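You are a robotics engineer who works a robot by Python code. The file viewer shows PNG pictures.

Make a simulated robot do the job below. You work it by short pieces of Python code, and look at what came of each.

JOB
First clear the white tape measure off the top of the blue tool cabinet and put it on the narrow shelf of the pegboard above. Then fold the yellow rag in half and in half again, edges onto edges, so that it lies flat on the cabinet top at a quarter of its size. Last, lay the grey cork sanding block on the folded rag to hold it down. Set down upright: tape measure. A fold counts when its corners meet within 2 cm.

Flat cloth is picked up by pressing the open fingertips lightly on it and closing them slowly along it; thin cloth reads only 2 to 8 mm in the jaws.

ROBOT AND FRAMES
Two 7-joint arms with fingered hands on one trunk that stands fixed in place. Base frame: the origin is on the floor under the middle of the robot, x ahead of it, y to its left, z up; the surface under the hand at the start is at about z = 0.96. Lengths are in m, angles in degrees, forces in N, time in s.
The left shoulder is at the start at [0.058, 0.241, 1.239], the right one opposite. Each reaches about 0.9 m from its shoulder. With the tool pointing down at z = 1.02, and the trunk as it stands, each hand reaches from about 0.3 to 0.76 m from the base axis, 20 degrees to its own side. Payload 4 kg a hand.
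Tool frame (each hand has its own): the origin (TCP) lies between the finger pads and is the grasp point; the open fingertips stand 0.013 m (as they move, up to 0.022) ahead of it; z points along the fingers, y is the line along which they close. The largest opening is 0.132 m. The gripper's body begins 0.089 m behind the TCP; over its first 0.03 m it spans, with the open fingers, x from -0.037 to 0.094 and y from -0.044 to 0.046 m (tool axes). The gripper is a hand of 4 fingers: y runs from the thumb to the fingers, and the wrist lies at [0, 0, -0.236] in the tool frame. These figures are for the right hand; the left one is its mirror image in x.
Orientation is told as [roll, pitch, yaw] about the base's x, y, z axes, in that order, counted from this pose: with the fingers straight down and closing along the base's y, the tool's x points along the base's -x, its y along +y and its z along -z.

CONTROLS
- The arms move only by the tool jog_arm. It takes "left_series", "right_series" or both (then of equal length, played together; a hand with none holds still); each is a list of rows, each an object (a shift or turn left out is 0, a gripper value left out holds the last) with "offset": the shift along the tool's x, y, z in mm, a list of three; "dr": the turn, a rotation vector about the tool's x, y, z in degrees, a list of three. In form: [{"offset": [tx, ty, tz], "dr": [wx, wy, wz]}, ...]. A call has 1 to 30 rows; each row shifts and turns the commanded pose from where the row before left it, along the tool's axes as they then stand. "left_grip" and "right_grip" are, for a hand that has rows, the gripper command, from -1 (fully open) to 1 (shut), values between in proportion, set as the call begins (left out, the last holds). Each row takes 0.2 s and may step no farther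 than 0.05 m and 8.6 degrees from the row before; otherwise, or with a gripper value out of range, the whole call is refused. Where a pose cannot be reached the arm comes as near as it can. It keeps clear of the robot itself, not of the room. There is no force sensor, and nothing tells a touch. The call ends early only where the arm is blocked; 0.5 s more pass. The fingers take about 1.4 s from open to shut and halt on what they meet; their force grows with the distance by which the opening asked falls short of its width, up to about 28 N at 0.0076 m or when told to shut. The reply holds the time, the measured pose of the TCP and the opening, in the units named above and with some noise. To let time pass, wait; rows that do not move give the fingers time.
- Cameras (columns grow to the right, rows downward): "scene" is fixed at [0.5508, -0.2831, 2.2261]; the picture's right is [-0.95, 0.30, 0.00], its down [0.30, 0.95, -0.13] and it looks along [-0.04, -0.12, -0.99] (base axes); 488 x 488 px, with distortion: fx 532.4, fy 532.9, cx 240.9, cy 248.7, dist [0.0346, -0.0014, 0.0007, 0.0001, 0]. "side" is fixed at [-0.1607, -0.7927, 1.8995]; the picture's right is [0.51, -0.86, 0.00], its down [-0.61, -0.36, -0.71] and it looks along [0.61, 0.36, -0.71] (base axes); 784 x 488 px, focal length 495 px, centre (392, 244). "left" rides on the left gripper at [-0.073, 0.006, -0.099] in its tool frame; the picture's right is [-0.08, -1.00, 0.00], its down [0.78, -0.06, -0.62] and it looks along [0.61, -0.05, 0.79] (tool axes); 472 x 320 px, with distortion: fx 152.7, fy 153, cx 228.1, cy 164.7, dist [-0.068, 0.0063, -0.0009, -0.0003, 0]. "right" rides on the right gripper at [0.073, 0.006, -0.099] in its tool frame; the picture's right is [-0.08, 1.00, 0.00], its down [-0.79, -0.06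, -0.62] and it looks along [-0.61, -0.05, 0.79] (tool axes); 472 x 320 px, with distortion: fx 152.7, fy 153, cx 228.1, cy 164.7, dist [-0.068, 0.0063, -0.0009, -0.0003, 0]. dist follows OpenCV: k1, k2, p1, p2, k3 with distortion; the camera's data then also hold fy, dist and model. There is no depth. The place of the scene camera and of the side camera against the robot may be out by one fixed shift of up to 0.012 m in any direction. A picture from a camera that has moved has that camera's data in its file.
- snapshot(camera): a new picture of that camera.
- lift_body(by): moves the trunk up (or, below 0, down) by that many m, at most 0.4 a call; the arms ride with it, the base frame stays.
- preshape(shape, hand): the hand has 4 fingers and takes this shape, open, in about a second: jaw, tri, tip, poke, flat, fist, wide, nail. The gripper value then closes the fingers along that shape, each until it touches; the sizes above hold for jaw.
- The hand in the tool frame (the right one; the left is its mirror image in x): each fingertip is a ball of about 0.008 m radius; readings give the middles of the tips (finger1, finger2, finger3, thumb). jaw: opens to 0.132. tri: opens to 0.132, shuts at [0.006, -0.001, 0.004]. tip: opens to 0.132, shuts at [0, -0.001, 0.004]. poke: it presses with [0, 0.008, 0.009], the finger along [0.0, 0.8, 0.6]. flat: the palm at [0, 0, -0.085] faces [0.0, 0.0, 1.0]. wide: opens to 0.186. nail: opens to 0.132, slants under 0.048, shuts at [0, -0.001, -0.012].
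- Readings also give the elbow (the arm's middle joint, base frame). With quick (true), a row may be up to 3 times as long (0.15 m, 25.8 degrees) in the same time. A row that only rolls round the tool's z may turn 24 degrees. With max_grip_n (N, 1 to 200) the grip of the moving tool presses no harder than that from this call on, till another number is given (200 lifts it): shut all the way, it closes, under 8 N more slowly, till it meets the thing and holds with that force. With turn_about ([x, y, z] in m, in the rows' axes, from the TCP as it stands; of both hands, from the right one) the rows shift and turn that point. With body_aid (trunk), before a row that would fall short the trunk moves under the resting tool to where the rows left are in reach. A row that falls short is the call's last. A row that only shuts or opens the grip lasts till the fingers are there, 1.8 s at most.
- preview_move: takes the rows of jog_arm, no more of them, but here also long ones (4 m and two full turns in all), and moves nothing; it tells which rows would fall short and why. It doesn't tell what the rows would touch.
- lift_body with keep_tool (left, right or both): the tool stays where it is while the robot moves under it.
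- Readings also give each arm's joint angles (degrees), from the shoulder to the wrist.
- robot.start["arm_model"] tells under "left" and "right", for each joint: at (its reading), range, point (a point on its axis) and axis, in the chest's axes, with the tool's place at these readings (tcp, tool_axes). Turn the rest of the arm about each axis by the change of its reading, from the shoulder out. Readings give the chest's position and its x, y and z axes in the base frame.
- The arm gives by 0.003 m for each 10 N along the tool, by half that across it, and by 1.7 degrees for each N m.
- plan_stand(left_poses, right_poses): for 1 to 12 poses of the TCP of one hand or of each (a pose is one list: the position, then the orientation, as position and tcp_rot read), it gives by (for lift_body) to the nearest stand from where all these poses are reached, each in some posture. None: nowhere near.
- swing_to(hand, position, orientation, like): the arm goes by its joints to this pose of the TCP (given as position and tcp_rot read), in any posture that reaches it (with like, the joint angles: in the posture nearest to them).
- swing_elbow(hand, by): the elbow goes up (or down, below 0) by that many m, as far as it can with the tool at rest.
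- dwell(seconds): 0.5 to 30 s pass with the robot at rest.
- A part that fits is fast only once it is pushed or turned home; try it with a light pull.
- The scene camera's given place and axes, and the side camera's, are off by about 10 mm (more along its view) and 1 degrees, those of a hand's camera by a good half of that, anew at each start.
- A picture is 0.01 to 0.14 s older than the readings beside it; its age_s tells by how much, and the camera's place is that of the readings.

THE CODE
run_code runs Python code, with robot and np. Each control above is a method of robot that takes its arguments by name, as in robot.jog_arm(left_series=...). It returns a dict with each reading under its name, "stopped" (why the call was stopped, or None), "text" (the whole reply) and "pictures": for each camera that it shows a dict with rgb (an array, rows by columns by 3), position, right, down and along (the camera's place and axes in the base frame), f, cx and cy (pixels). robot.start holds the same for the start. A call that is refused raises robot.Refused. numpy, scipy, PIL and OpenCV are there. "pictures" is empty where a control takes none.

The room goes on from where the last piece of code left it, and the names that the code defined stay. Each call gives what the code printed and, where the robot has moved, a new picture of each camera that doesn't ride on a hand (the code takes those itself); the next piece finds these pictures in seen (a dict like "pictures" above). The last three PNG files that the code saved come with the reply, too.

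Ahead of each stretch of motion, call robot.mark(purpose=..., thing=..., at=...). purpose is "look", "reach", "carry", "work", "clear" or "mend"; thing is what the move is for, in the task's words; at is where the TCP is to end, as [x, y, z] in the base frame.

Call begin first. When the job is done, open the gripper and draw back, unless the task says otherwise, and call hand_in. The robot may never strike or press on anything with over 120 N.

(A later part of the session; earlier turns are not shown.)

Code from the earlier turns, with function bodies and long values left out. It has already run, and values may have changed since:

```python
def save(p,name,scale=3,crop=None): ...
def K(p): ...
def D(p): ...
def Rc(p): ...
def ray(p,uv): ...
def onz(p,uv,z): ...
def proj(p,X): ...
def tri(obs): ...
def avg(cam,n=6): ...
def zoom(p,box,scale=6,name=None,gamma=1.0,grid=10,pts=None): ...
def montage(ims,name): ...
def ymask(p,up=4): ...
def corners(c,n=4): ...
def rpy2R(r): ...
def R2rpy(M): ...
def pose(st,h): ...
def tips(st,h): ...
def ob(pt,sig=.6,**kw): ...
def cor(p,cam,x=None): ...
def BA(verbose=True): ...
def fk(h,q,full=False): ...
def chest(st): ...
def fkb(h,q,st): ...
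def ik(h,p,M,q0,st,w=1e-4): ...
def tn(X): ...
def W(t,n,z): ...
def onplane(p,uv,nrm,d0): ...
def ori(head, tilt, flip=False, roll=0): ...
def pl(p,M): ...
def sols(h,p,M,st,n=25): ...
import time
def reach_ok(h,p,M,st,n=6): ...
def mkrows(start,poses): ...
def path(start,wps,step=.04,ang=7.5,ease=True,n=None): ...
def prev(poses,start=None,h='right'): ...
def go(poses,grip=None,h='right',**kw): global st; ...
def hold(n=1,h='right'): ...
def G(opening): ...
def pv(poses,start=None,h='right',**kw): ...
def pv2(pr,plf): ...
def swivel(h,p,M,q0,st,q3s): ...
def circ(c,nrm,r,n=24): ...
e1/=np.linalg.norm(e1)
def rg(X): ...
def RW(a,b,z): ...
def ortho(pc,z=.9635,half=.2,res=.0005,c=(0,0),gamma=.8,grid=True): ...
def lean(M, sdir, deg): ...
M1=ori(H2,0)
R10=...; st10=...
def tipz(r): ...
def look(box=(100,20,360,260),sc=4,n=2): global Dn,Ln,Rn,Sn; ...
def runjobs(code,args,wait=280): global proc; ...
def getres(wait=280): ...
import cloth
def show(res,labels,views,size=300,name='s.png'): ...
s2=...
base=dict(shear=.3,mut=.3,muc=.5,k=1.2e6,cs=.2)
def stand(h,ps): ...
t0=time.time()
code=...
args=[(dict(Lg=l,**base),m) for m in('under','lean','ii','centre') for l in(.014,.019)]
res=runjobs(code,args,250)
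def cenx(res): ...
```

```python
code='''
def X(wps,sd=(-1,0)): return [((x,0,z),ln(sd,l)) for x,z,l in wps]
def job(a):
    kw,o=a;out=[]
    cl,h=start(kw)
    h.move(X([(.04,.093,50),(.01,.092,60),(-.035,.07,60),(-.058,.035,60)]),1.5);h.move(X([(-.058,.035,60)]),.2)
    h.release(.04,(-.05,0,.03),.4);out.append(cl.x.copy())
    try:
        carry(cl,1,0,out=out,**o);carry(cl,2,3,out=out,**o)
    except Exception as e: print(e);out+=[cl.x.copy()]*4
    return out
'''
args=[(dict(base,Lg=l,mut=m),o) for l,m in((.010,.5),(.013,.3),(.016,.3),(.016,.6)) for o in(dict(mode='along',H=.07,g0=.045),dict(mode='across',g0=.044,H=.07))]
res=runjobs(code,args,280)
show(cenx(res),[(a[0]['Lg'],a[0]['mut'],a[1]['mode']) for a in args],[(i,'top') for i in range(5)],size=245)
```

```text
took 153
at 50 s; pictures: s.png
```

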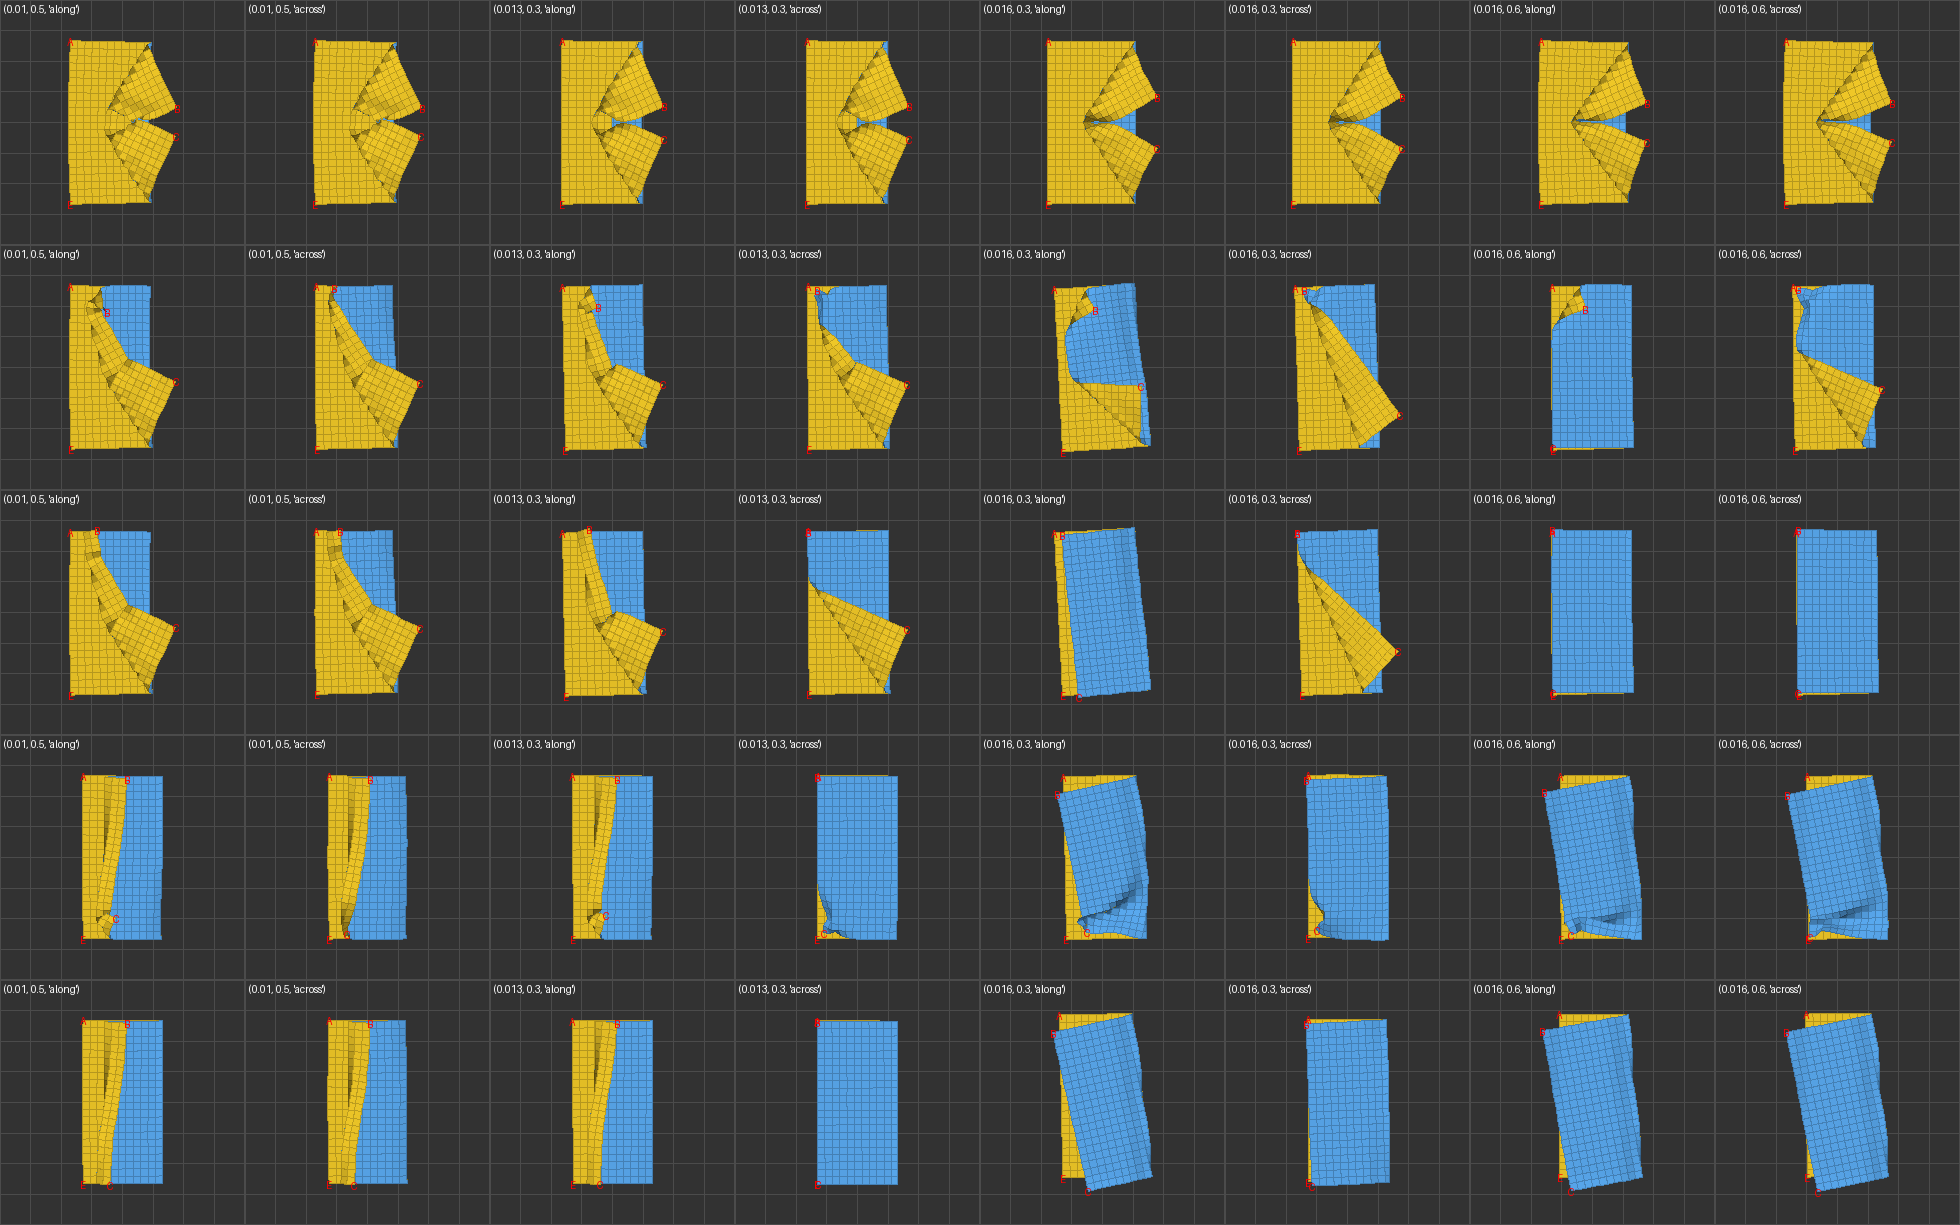

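```python
ZT=.9613
def LP(a,z,l,b=0): return (RW(a,b,ZT+z),lean(M1,-e1,l))
pa=[LP(.050,.084,41),LP(.040,.086,48),LP(.027,.085,54),LP(.012,.081,58),LP(-.004,.074,60),LP(-.018,.065,60),LP(-.030,.056,60),LP(-.039,.048,60),LP(-.044,.043,60)]
txt=pv(pa+[LP(-.10,.08,60)]);print(txt)
if txt.startswith('every'):
    robot.mark(purpose='work',thing='yellow rag',at=[float(x) for x in pa[-1][0]])
    r=go(pa);print(r['right_fingertips'],tipz(r))
    look(box=(0,0,472,320),sc=3,n=3)
```

```text
every row is in reach
t 52.4 stopped None pos [ 0.4394 -0.5037  1.0046] err mm [ 0.6 -0.1  0.3] rot err [-0.2 -0.1 -0.1] open 0.0046 q [137.1, 125.7, 48.6, 111.9, -75.5, -48.4, -45.1] elbow [-0.0538, -0.5309, 1.0977] chest [0.0391, -0.0002, 1.2381]
[[0.0228, 0.0041, 0.003], [0.0002, 0.0132, 0.0061], [-0.0233, 0.0034, 0.0034], [0.0001, -0.0066, 0.0008]] [[-0.0388, -0.0225, 1.0066], [-0.0316, 0.0001, 1.013], [-0.0389, 0.0236, 1.0059], [-0.0461, 0.0003, 0.9985]]
at 52 s; pictures: scene, side, a.png, b.png, c.png
```

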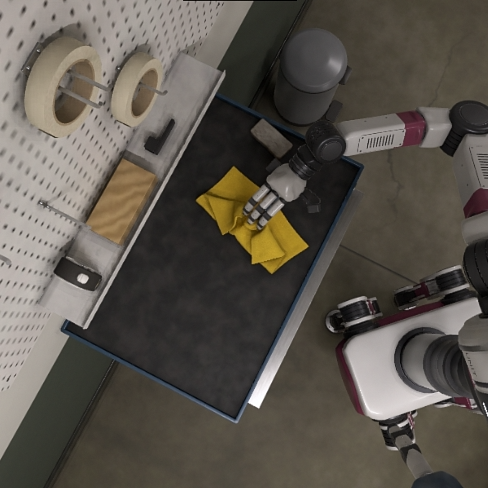

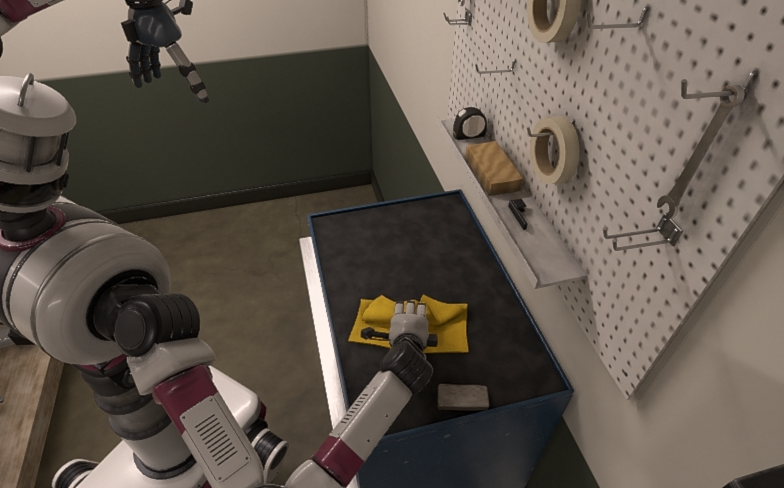

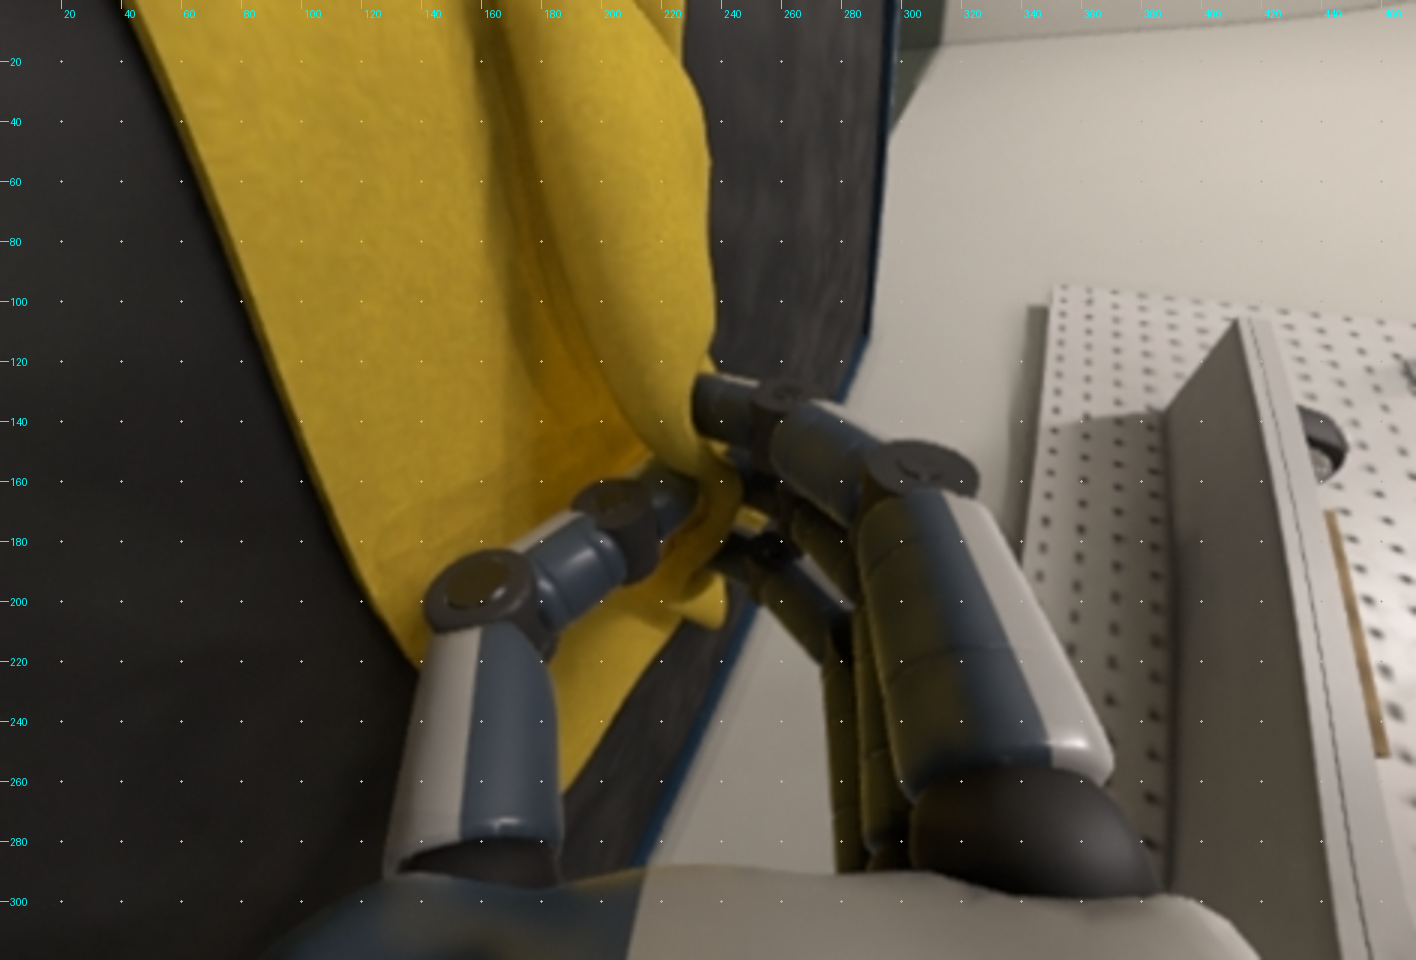

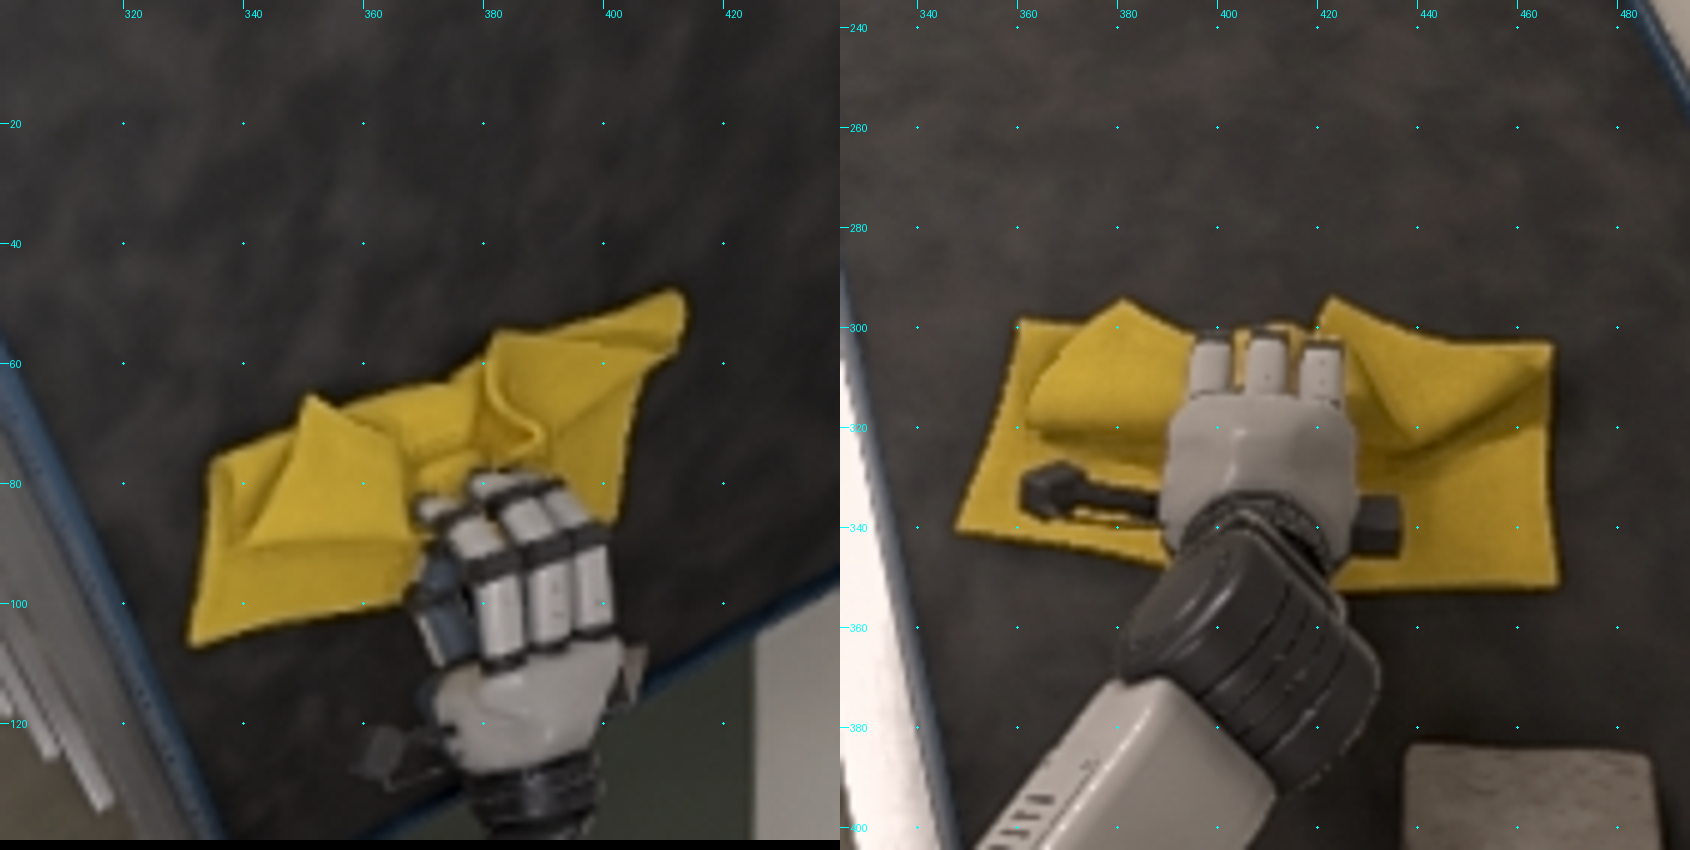

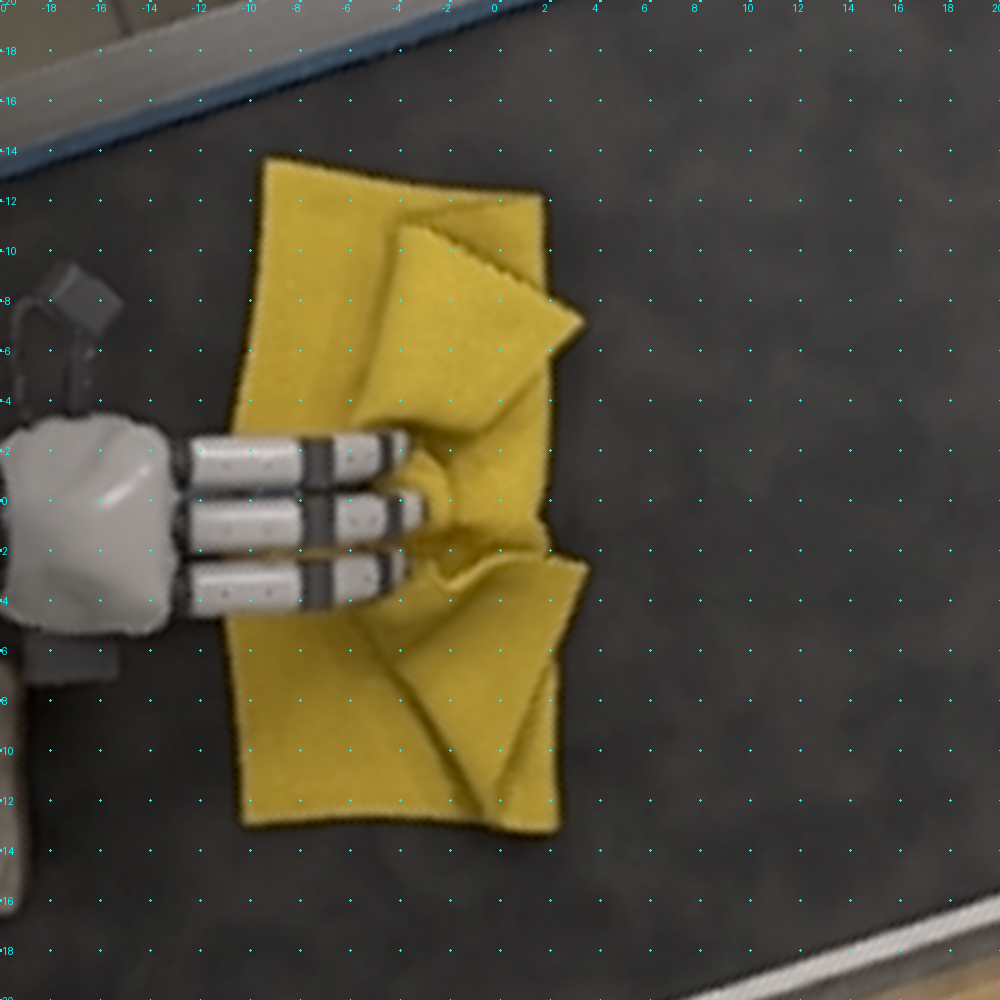

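```python
S11=avg('scene',8);L11=avg('left',8);D11=avg('side',8);R11=avg('right',3)
S11c=cor(S11,'scene');L11c=cor(L11,'left');D11c=cor(D11,'side')
zoom(S11,(190,160,315,280),10,'a.png',gamma=.9)
zoom(L11,(325,40,420,112),14,'b.png',gamma=.9)
zoom(D11,(340,285,475,360),11,'c.png',gamma=.8)
```

```text
at 52 s; pictures: a.png, b.png, c.png
```

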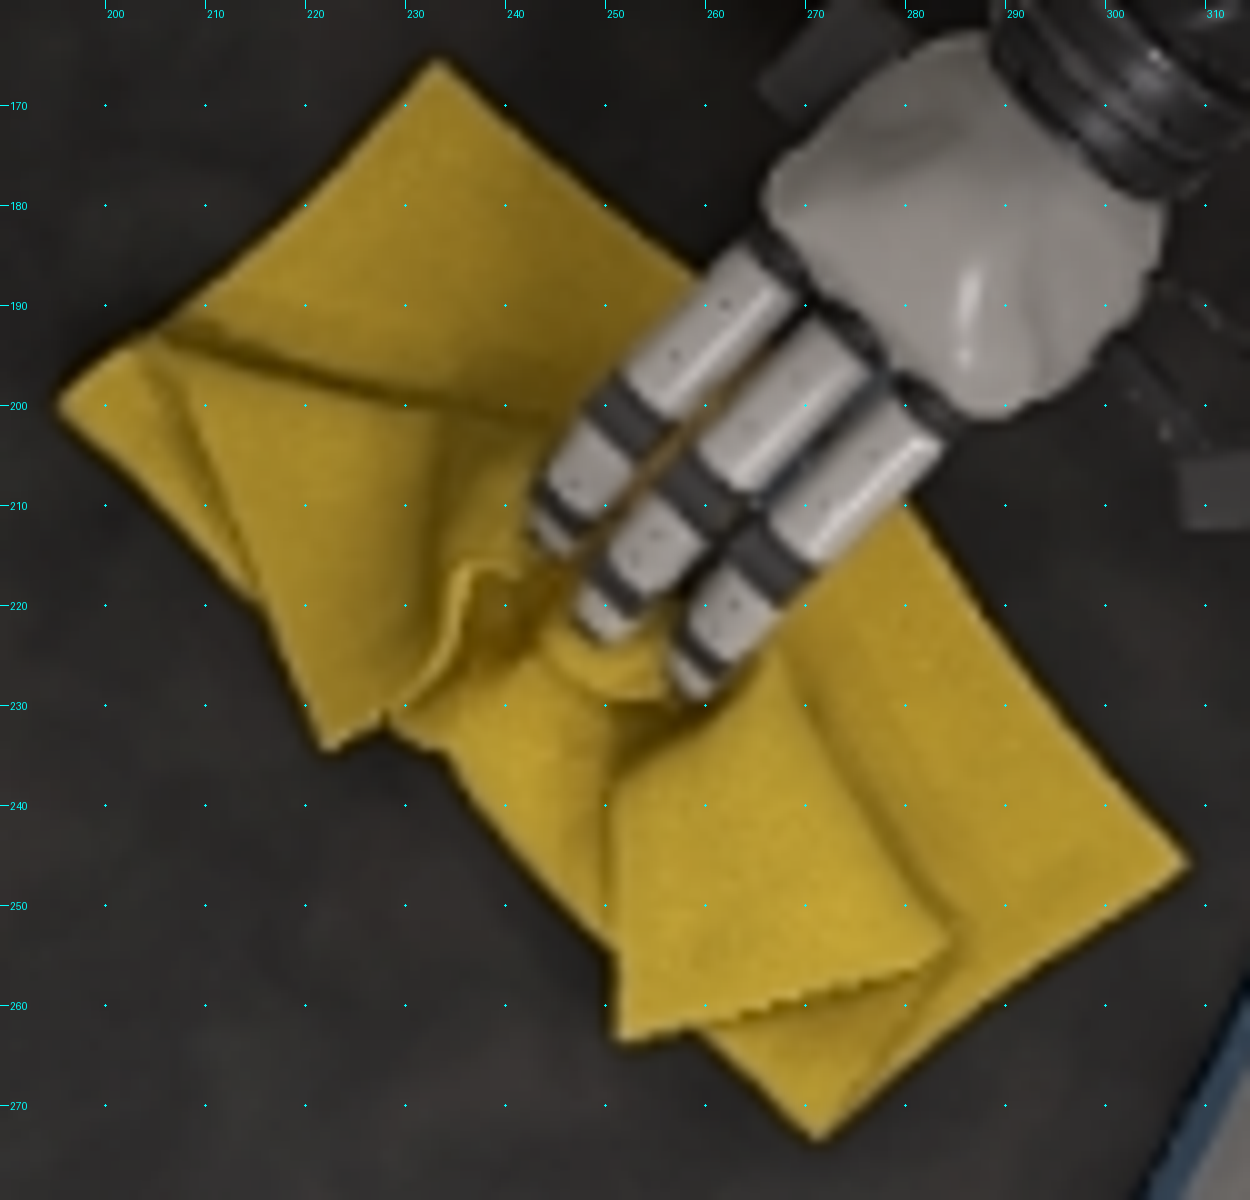

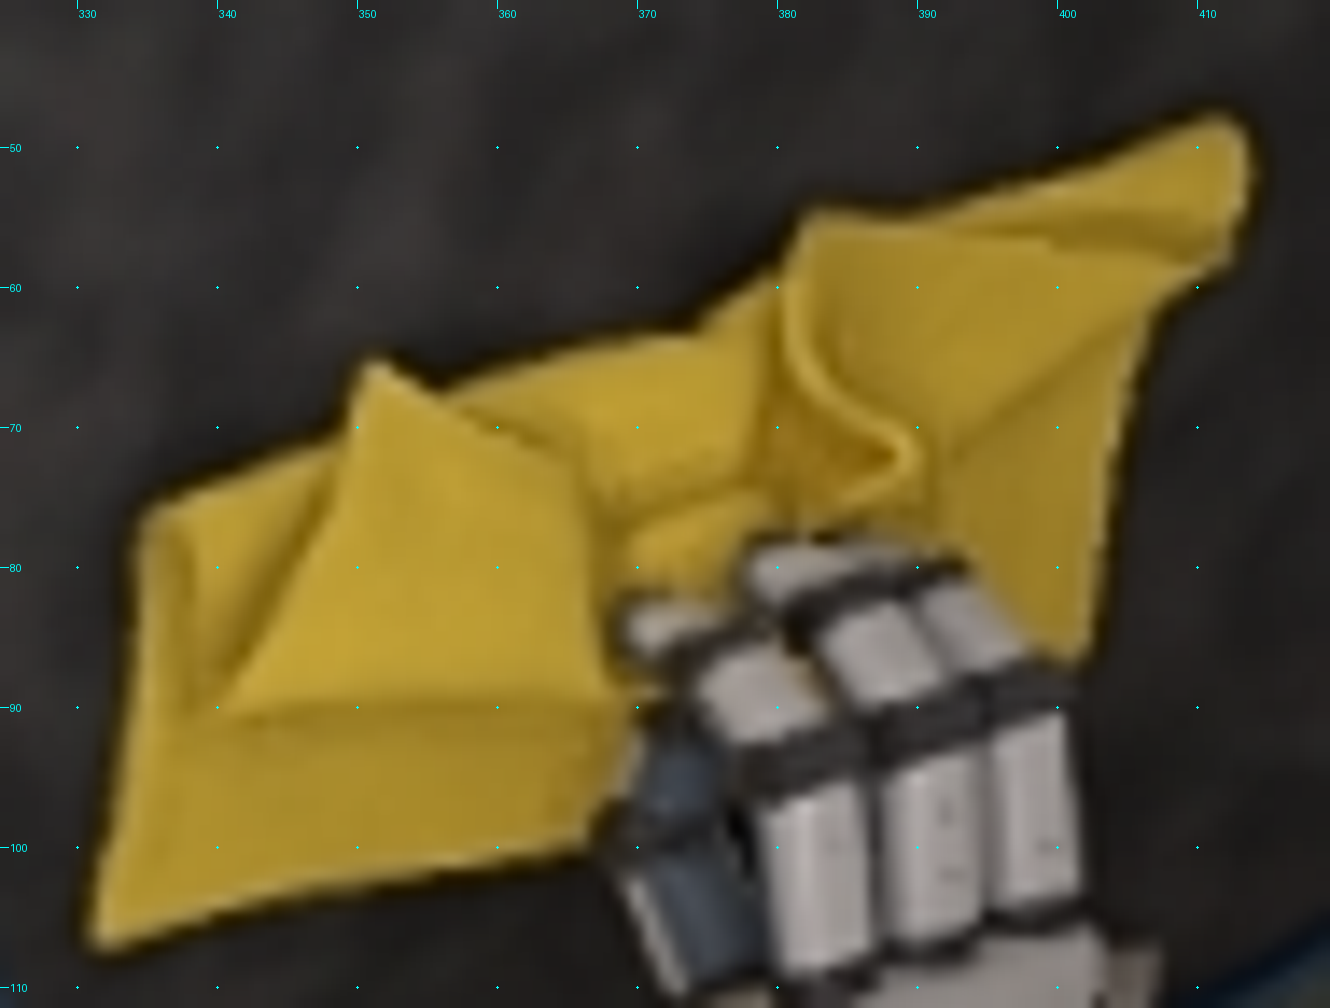

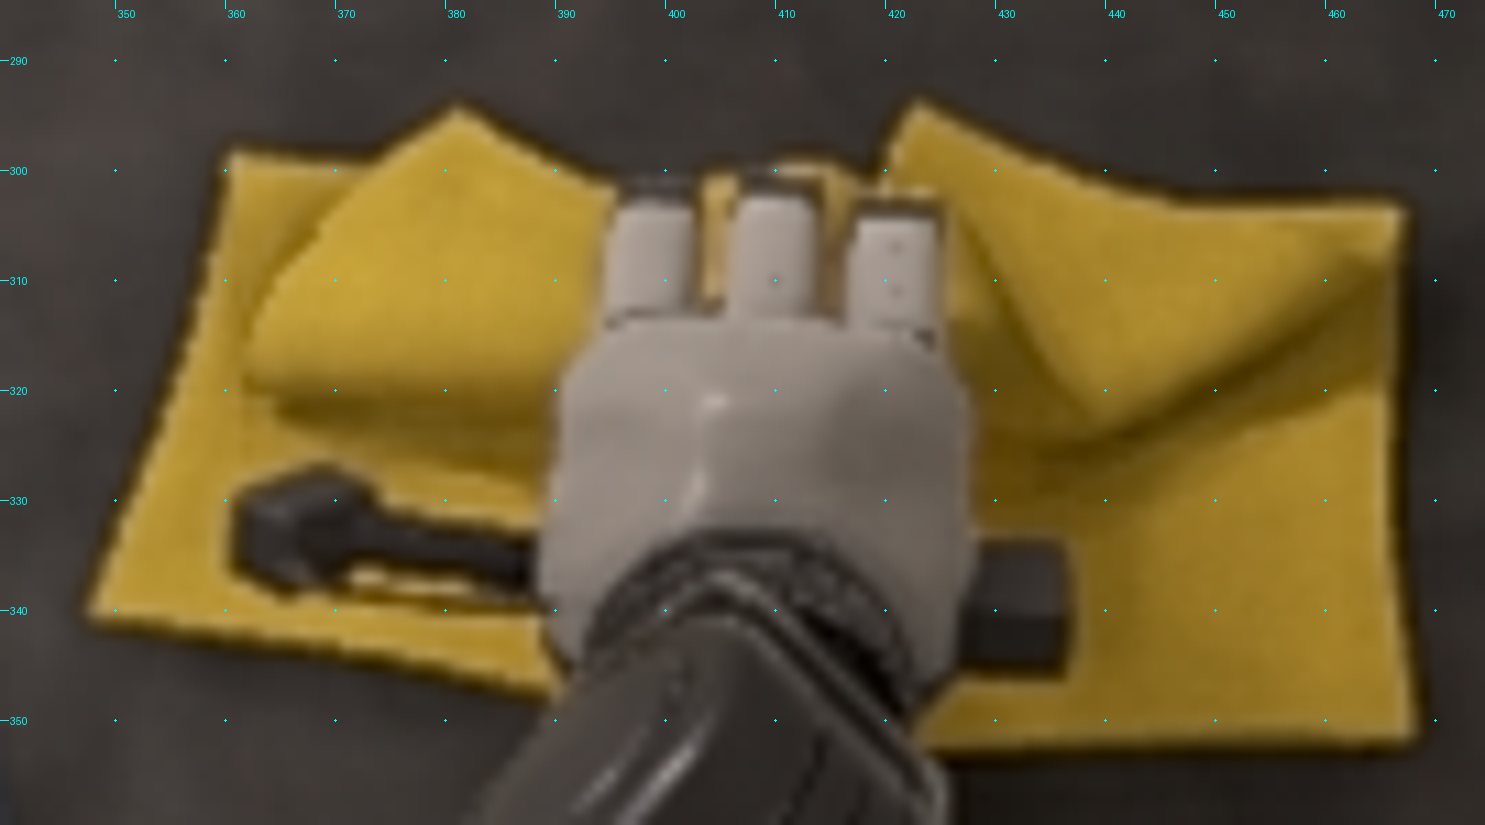

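```python
def T3(d,cams=None):
    cams=cams or (S11c,L11c,D11c);o={}
    for n,uv in d.items():
        X,e=tri([(c,u) for c,u in zip(cams,uv) if u is not None]);o[n]=rg(X);print(n,(rg(X)-[0,0,ZT]).round(4),e)
    return o
T3(dict(B=((251.3,263.5),(351,65),(381.3,294.3)),C=((222,234.6),(382.5,54.8),(423,293.8)),fAB=((271.3,273.3),(335,76.5),(360.3,298.5)),fEC=((195.3,200),(412.5,48),(467,303)),earB=((284.5,254),(340.5,90.3),(362,319)),A=((308.5,245.6),(331,107.3),(347.5,340.7)),E=((233.2,165.4),(402,86.7),(468.2,352))))
code='''
def X(wps,sd=(-1,0)): return [((x,0,z),ln(sd,l)) for x,z,l in wps]
def job(kw):
    cl,h=start(kw);out=[cl.x.copy()]
    h.move(X([(.04,.086,48),(.012,.081,58),(-.018,.065,60),(-.044,.043,60)]),1.6);h.move(X([(-.044,.043,60)]),.4);out.append(cl.x.copy())
    h.release(.04,(-.05,0,.03),.4);out.append(cl.x.copy())
    return out
'''
args=[dict(base,N=n,Lg=l,mut=.4,cs=c) for n,c in((23,.2),(13,.5)) for l in(.012,.015,.018,.021)]
res=runjobs(code,args,280)
show(res,[(a['N'],a['Lg']) for a in args],[(0,'top'),(1,'top'),(1,'side'),(2,'top')],size=245)
```

```text
B [ 0.0351 -0.0724  0.0112] [[-0.1, 0.5], [0.3, 0.1], [-0.1, 0.3]]
C [0.0367 0.0255 0.0193] [[-0.3, -0.1], [0.5, -0.3], [-0.7, 0.4]]
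fAB [ 0.0173 -0.1226  0.0107] [[0.2, 0.7], [1.2, -0.6], [-0.8, 0.9]]
fEC [0.0235 0.1308 0.0115] [[-0.2, -0.1], [0.2, -0.1], [-0.3, 0.2]]
earB [-0.0379 -0.1095  0.0113] [[-0.3, -0.2], [-0.6, 0.4], [0.4, -0.5]]
A [-0.0943 -0.1366  0.0026] [[0.1, 0.3], [0.1, 0.0], [0.1, 0.1]]
E [-0.1037  0.1306  0.0026] [[0.1, -0.4], [-0.2, -0.1], [-0.0, -0.2]]
took 70
at 52 s; pictures: s.png
```

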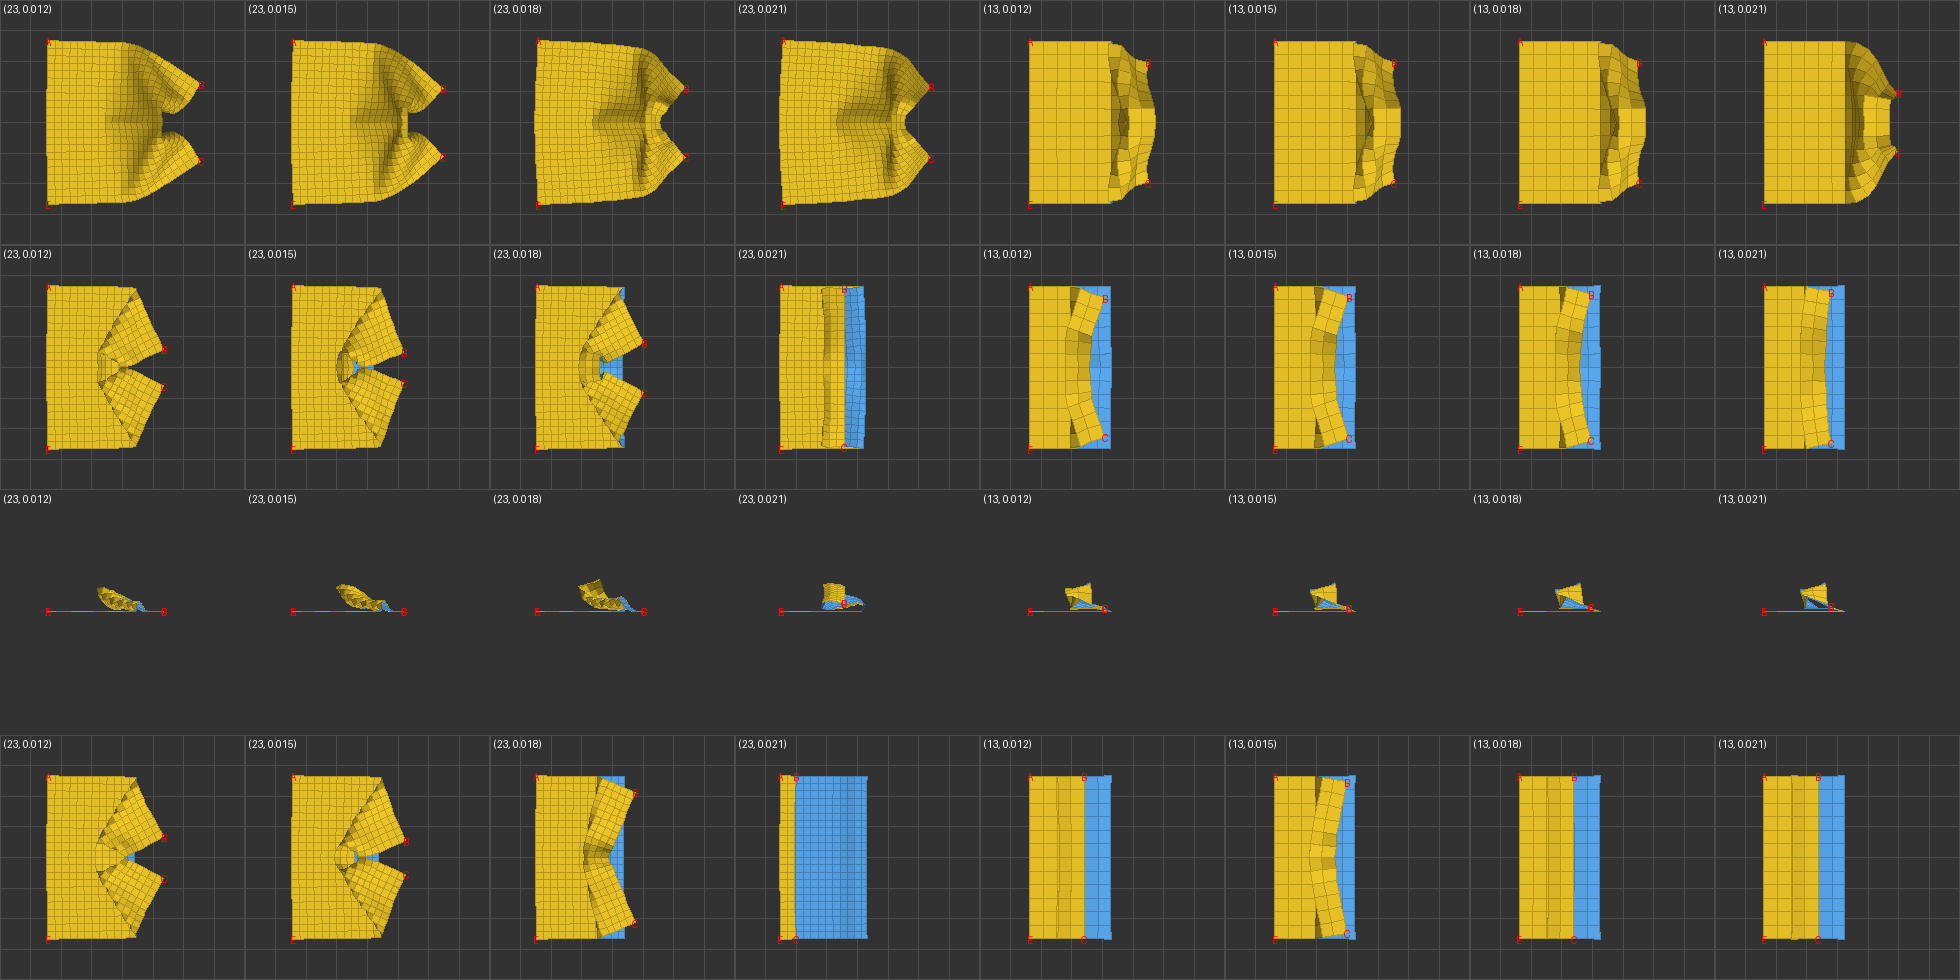

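```python
def camtool(p,st_):
    q=cor(p,'right');o,M=pose(st_,'right');q=dict(q);q['position']=M.T@(q['position']-o)
    for k in('right','down','along'): q[k]=M.T@q[k]
    return q
RT=camtool(R10,st10);X_=np.array([1.,0,0])
for nm,th,fi in[(.132,[(133,173),(131,209)],[(345,131),(363,164)]),(.07,[(161,169),(121,204)],[(315,131),(352,160)]),(.049,[(173,169),(131,205)],[(301,130),(344,160)]),(.029,[(186,168),(141,201)],[(286,129),(331,157)]),(.005,[(203,166),(159,196)],[(262,132),(308,155)])]:
    print(nm,'thumb',[onplane(RT,u,X_,.011)[1:].round(4) for u in th],'finger',[onplane(RT,u,X_,.034)[1:].round(4) for u in fi])
print('bases',onplane(RT,(165,290),X_,.011).round(4),onplane(RT,(340,285),X_,.034).round(4))
```

```text
0.132 thumb [array([-0.0702, -0.0183]), array([-0.0559, -0.0492])] finger [array([ 0.067 , -0.0194]), array([ 0.0564, -0.0496])]
0.07 thumb [array([-0.0503, -0.0155]), array([-0.064 , -0.0456])] finger [array([ 0.0498, -0.0176]), array([ 0.0534, -0.0464])]
0.049 thumb [array([-0.0413, -0.0163]), array([-0.0573, -0.0464])] finger [array([ 0.0423, -0.0153]), array([ 0.0499, -0.0461])]
0.029 thumb [array([-0.032, -0.016]), array([-0.0525, -0.0438])] finger [array([ 0.034 , -0.0129]), array([ 0.0454, -0.0433])]
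0.005 thumb [array([-0.0202, -0.0149]), array([-0.0428, -0.0406])] finger [array([ 0.0191, -0.015 ]), array([ 0.0358, -0.0408])]
bases [ 0.011  -0.0255 -0.085 ] [ 0.034   0.0234 -0.09  ]
at 52 s; pictures: none, as the robot has not moved
```

```python
s2=open('cloth.py').read()
i0=s2.index("        if sph is not None:");i1=s2.index("        v+=f*dt")
s2=s2[:i0]+"""        if sph is not None:
            if not hasattr(s,'Sm'):
                s.Sm=sp.vstack([sp.eye(len(x)),sp.csr_matrix((np.full(s.Q.size,.25),s.Q.ravel(),np.arange(len(s.Q)+1)*4),(len(s.Q),len(x)))]).tocsr();s.sp0=None
            fresh=s.sp0 is None or len(s.sp0)!=len(sph) or np.abs(sph-s.sp0).max()>.002
            if fresh or s.it%10==1:
                dd,jj=cKDTree(sph).query(s.Sm@x,distance_upper_bound=.0135);ii=np.nonzero(np.isfinite(dd))[0];s.nj=jj[ii];s.nS=s.Sm[ii];s.nST=s.nS.T
            if len(s.nj):
                d=s.nS@x-sph[s.nj];l=np.sqrt(np.einsum('ij,ij->i',d,d));n=d/l[:,None];w=s.nS@v-(0 if fresh else (sph-s.sp0)[s.nj]/dt)
                vn=np.einsum('ij,ij->i',w,n);fn=np.maximum((.0108-l)*3e5-60*vn,0)*(l<.0108);w=w-vn[:,None]*n;wl=np.sqrt(np.einsum('ij,ij->i',w,w))+1e-9
                f+=s.nST@(n*fn[:,None]-w*(np.minimum(getattr(s,'muf',1.)*fn*(tgt is None),1200*wl)/wl)[:,None])
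            s.sp0=sph
        else: s.sp0=None
"""+s2[i1:]
i0=s2.index("    def sph(h,g):");i1=s2.index("    def under(")
s2=s2[:i0]+"""    def sph(h,g):
        u=g/2;yd=u+np.interp(u,[.01,.033,.043,.074],[.011,.008,.006,-.006]);yp=np.interp(u,[.01,.022,.033,.043,.074],[.039,.049,.054,.058,.056])
        ch=np.array([[u,0],[yd,.021],[yp,.049],[.025,.093]]);k=np.r_[0,.33,.66,1,1.25,1.5,1.75,2,2.2,2.4,2.6];y=np.interp(k,range(4),ch[:,0])[:,None];z=np.interp(k,range(4),ch[:,1])[:,None]
        return np.vstack([sg*y*h.c+z*Z+o*h.s for sg,o in[(-1,0),(1,0)]+([(1,.023),(1,-.023)] if h.three else [])])
"""+s2[i1:]
open('cloth.py','w').write(s2)
code='''
def X(wps,sd=(-1,0)): return [((x,0,z),ln(sd,l)) for x,z,l in wps]
def job(kw):
    cl,h=start(kw);out=[cl.x.copy()]
    h.move(X([(.04,.086,48),(.012,.081,58),(-.018,.065,60),(-.044,.043,60)]),1.6);h.move(X([(-.044,.043,60)]),.4);out.append(cl.x.copy())
    pickle.dump((cl,h),open('st_%s.pk'%kw['tag'] if 0 else 'st_%d_%d.pk'%(round(kw['Lg']*1000),round(kw['mut']*10)),'wb'))
    return out
'''
args=[dict(base,Lg=l,mut=m) for m in(.3,.6) for l in(.015,.017,.018,.019)]
res=runjobs(code,args,280)
show(res,[(a['mut'],a['Lg']) for a in args],[(0,'top'),(1,'top'),(1,'obl')],size=245)
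```

```text
took 72
at 52 s; pictures: s.png
```

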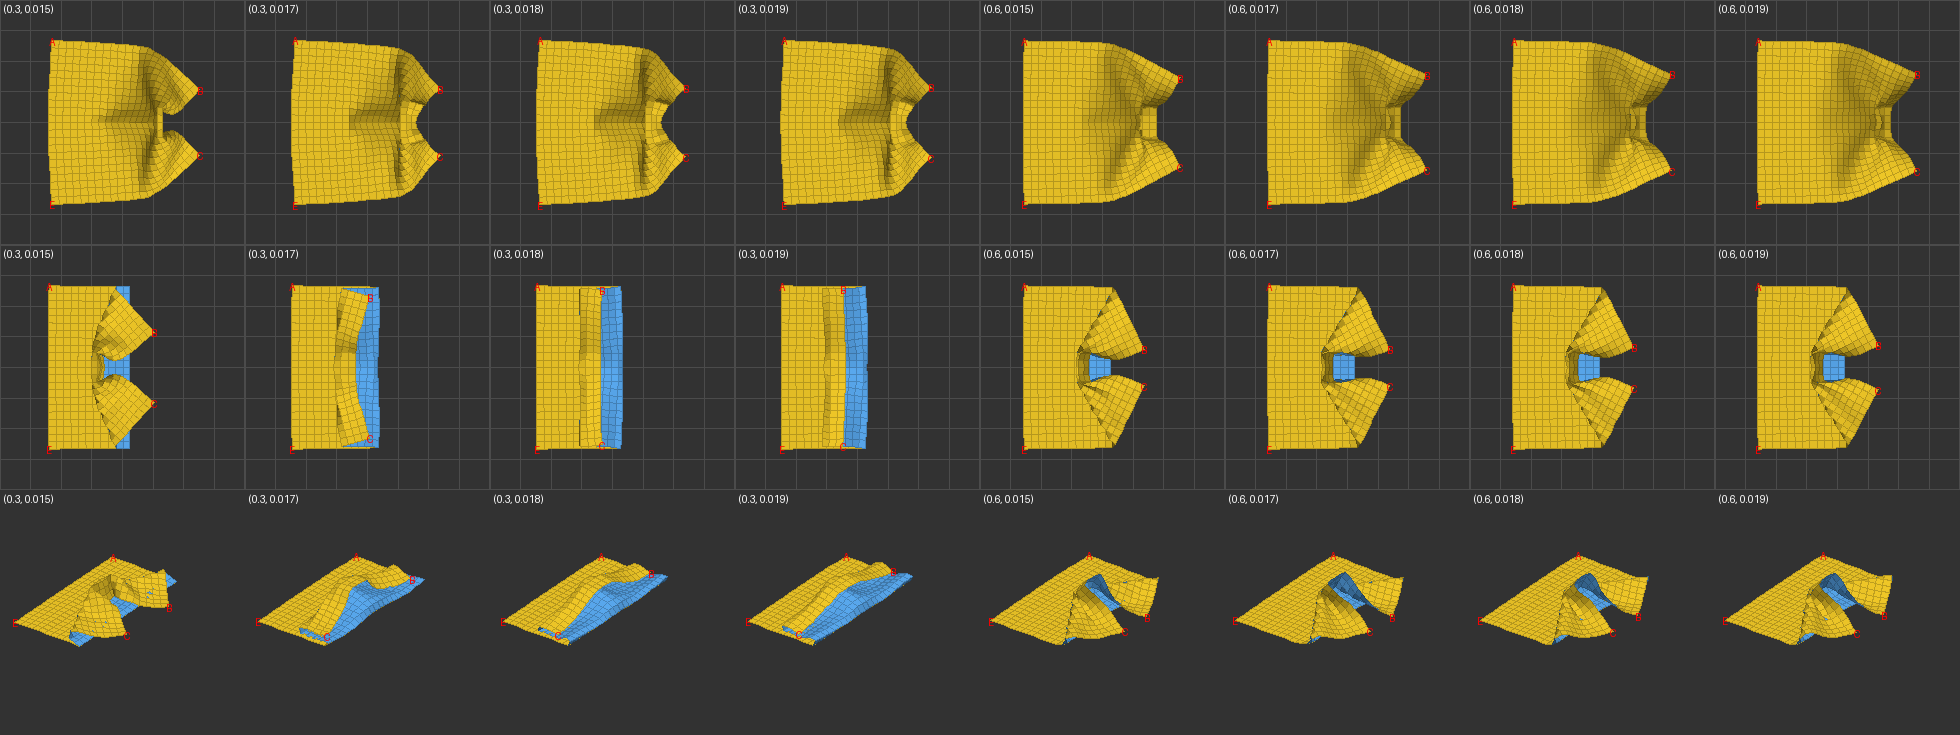

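```python
code='''
def X(wps,sd=(-1,0)): return [((w[0],0,w[1]),ln(sd,w[2],w[3] if len(w)>3 else 0)) for w in wps]
def O(a,z,l,g): return (a-g/2*np.cos(np.radians(l)),z-g/2*np.sin(np.radians(l)),l)
def job(a):
    tag,m=a;cl,h=pickle.load(open('st_%s.pk'%tag,'rb'));out=[];snap=lambda:out.append(cl.x.copy())
    if m=='plain':
        h.loc=None;h.move(X([(-.044,.055,60)]),.4,g=.06);h.move(X([(-.044,.055,60)]),.4);snap();h.move(X([(-.11,.075,60)]),.6);snap()
    if m=='sweep':
        h.loc=None;h.move(X([O(.011,.078,35,.075)]),.6,g=.075);h.move(X([O(.005,.028,0,.075)]),.6);snap()
        h.move(X([O(-.03,.024,-10,.075),O(-.12,.022,-20,.075),O(-.14,.05,-20,.075)]),1.2);snap()
    if m=='pull':
        h.move(X([(-.06,.06,70),(-.075,.05,70)]),.6);h.move(X([(-.075,.05,70)]),.3);snap();h.loc=None;h.move(X([(-.075,.06,70)]),.4,g=.05);h.move(X([(-.14,.08,70)]),.6);snap()
    if m=='yaw':
        h.move(X([(-.044,.05,60,45)]),.5);h.move(X([(-.044,.05,60,-45)]),.9);h.move(X([(-.048,.045,60,0)]),.5);snap();h.loc=None;h.move(X([(-.048,.055,60)]),.4,g=.06);h.move(X([(-.11,.075,60)]),.6);snap()
    cl.run(.6);snap();return out
'''
args=[(t,m) for m in('plain','sweep','pull','yaw') for t in('15_3','17_3','18_6')]
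res=runjobs(code,args,280)
cloth.sheet([[cloth.draw(res[3*k+j][i],23,size=220,txt=str(args[3*k+j])) for j in range(3) for i in range(3)] for k in range(4)],'s.png')
```

```text
took 81
at 52 s; pictures: s.png
```

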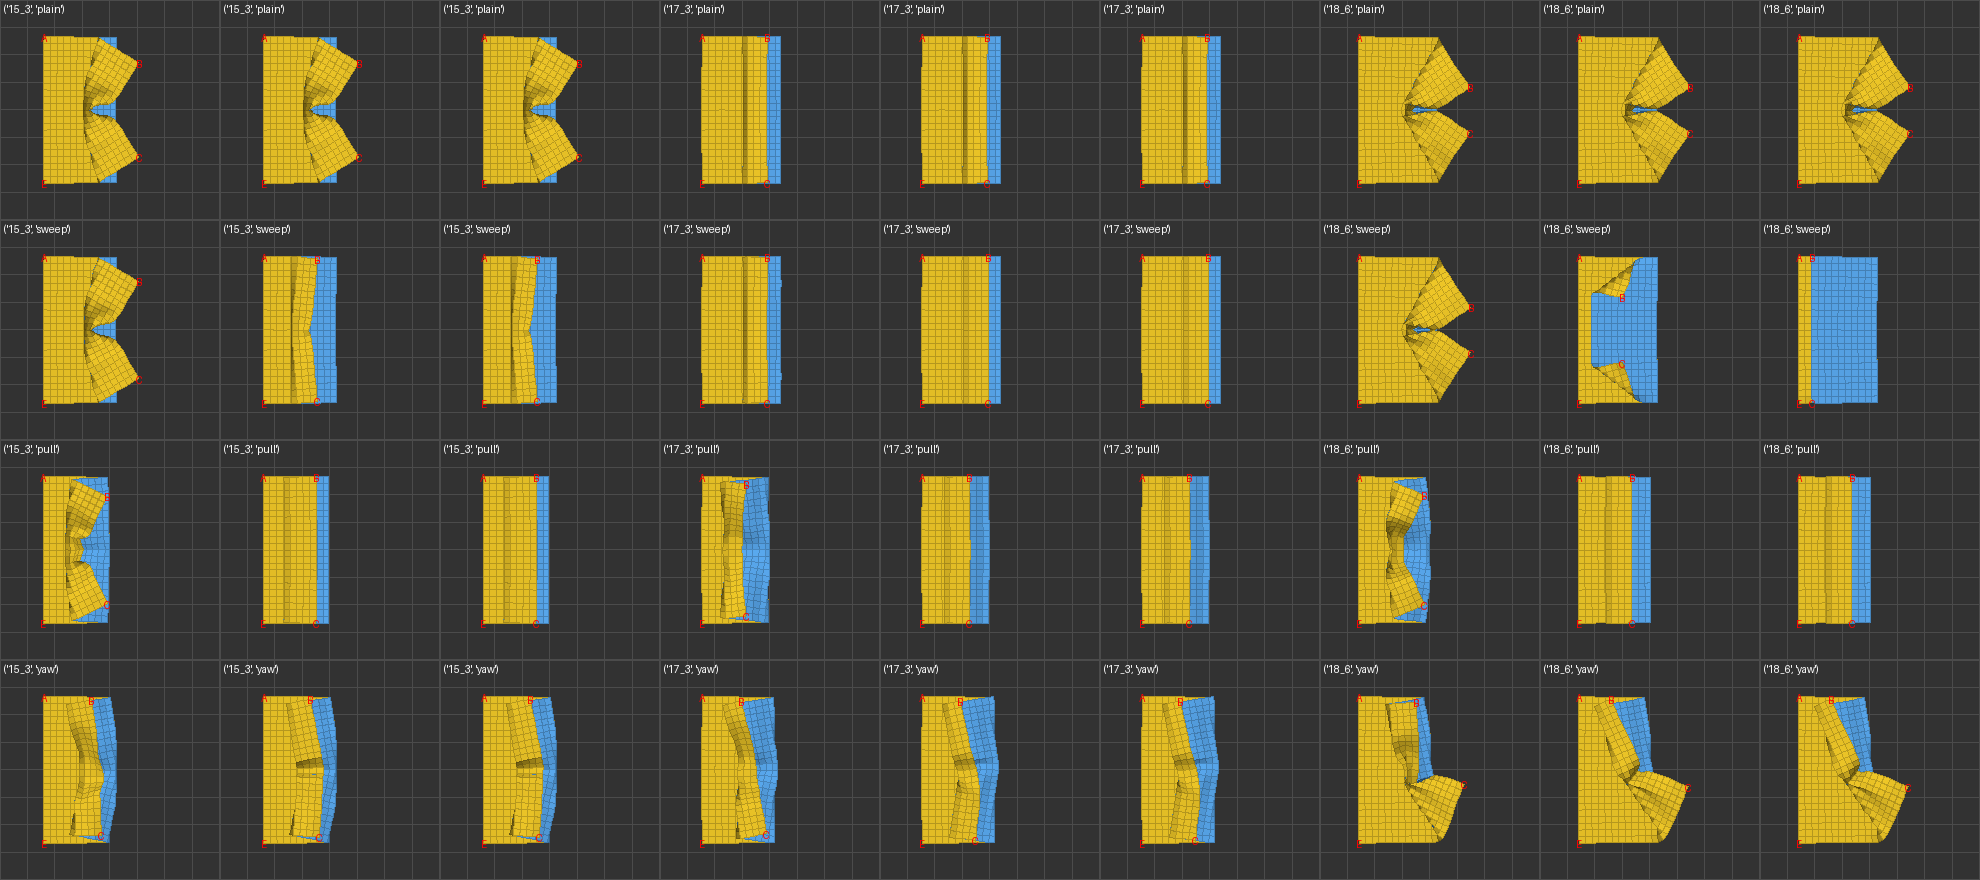

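```python
code='''
def X(wps,sd=(-1,0)): return [((w[0],0,w[1]),ln(sd,w[2],w[3] if len(w)>3 else 0)) for w in wps]
def job(a):
    tag,m=a;cl,h=pickle.load(open('st_%s.pk'%tag,'rb'));out=[];snap=lambda:out.append(cl.x.copy())
    W={1:[(-.02,.03,45)],2:[(-.02,.04,45),(0,.025,25)],3:[(-.015,.07,50),(.005,.075,35),(0,.045,25),(-.005,.022,20)],4:[(-.044,.022,30)]}[m]
    h.move(X(W),.5+.2*len(W));snap();a,z,l=W[-1]
    h.loc=None;h.move(X([(a,z+.012,l)]),.4,g=.045);h.move(X([(a-.02,z+.06,l)]),.4);cl.run(.5);snap()
    pickle.dump(cl,open('ear_%s_%d.pk'%(tag,m),'wb'));return out
'''
args=[(t,m) for m in(1,2,3,4) for t in('15_3','17_3','18_6')]
res=runjobs(code,args,280)
cloth.sheet([[cloth.draw(res[3*k+j][i],23,v,size=220,txt=str(args[3*k+j])) for j in range(3) for i,v in((0,'top'),(1,'top'),(1,'obl'))] for k in range(4)],'s.png')
```

```text
took 50
at 52 s; pictures: s.png
```

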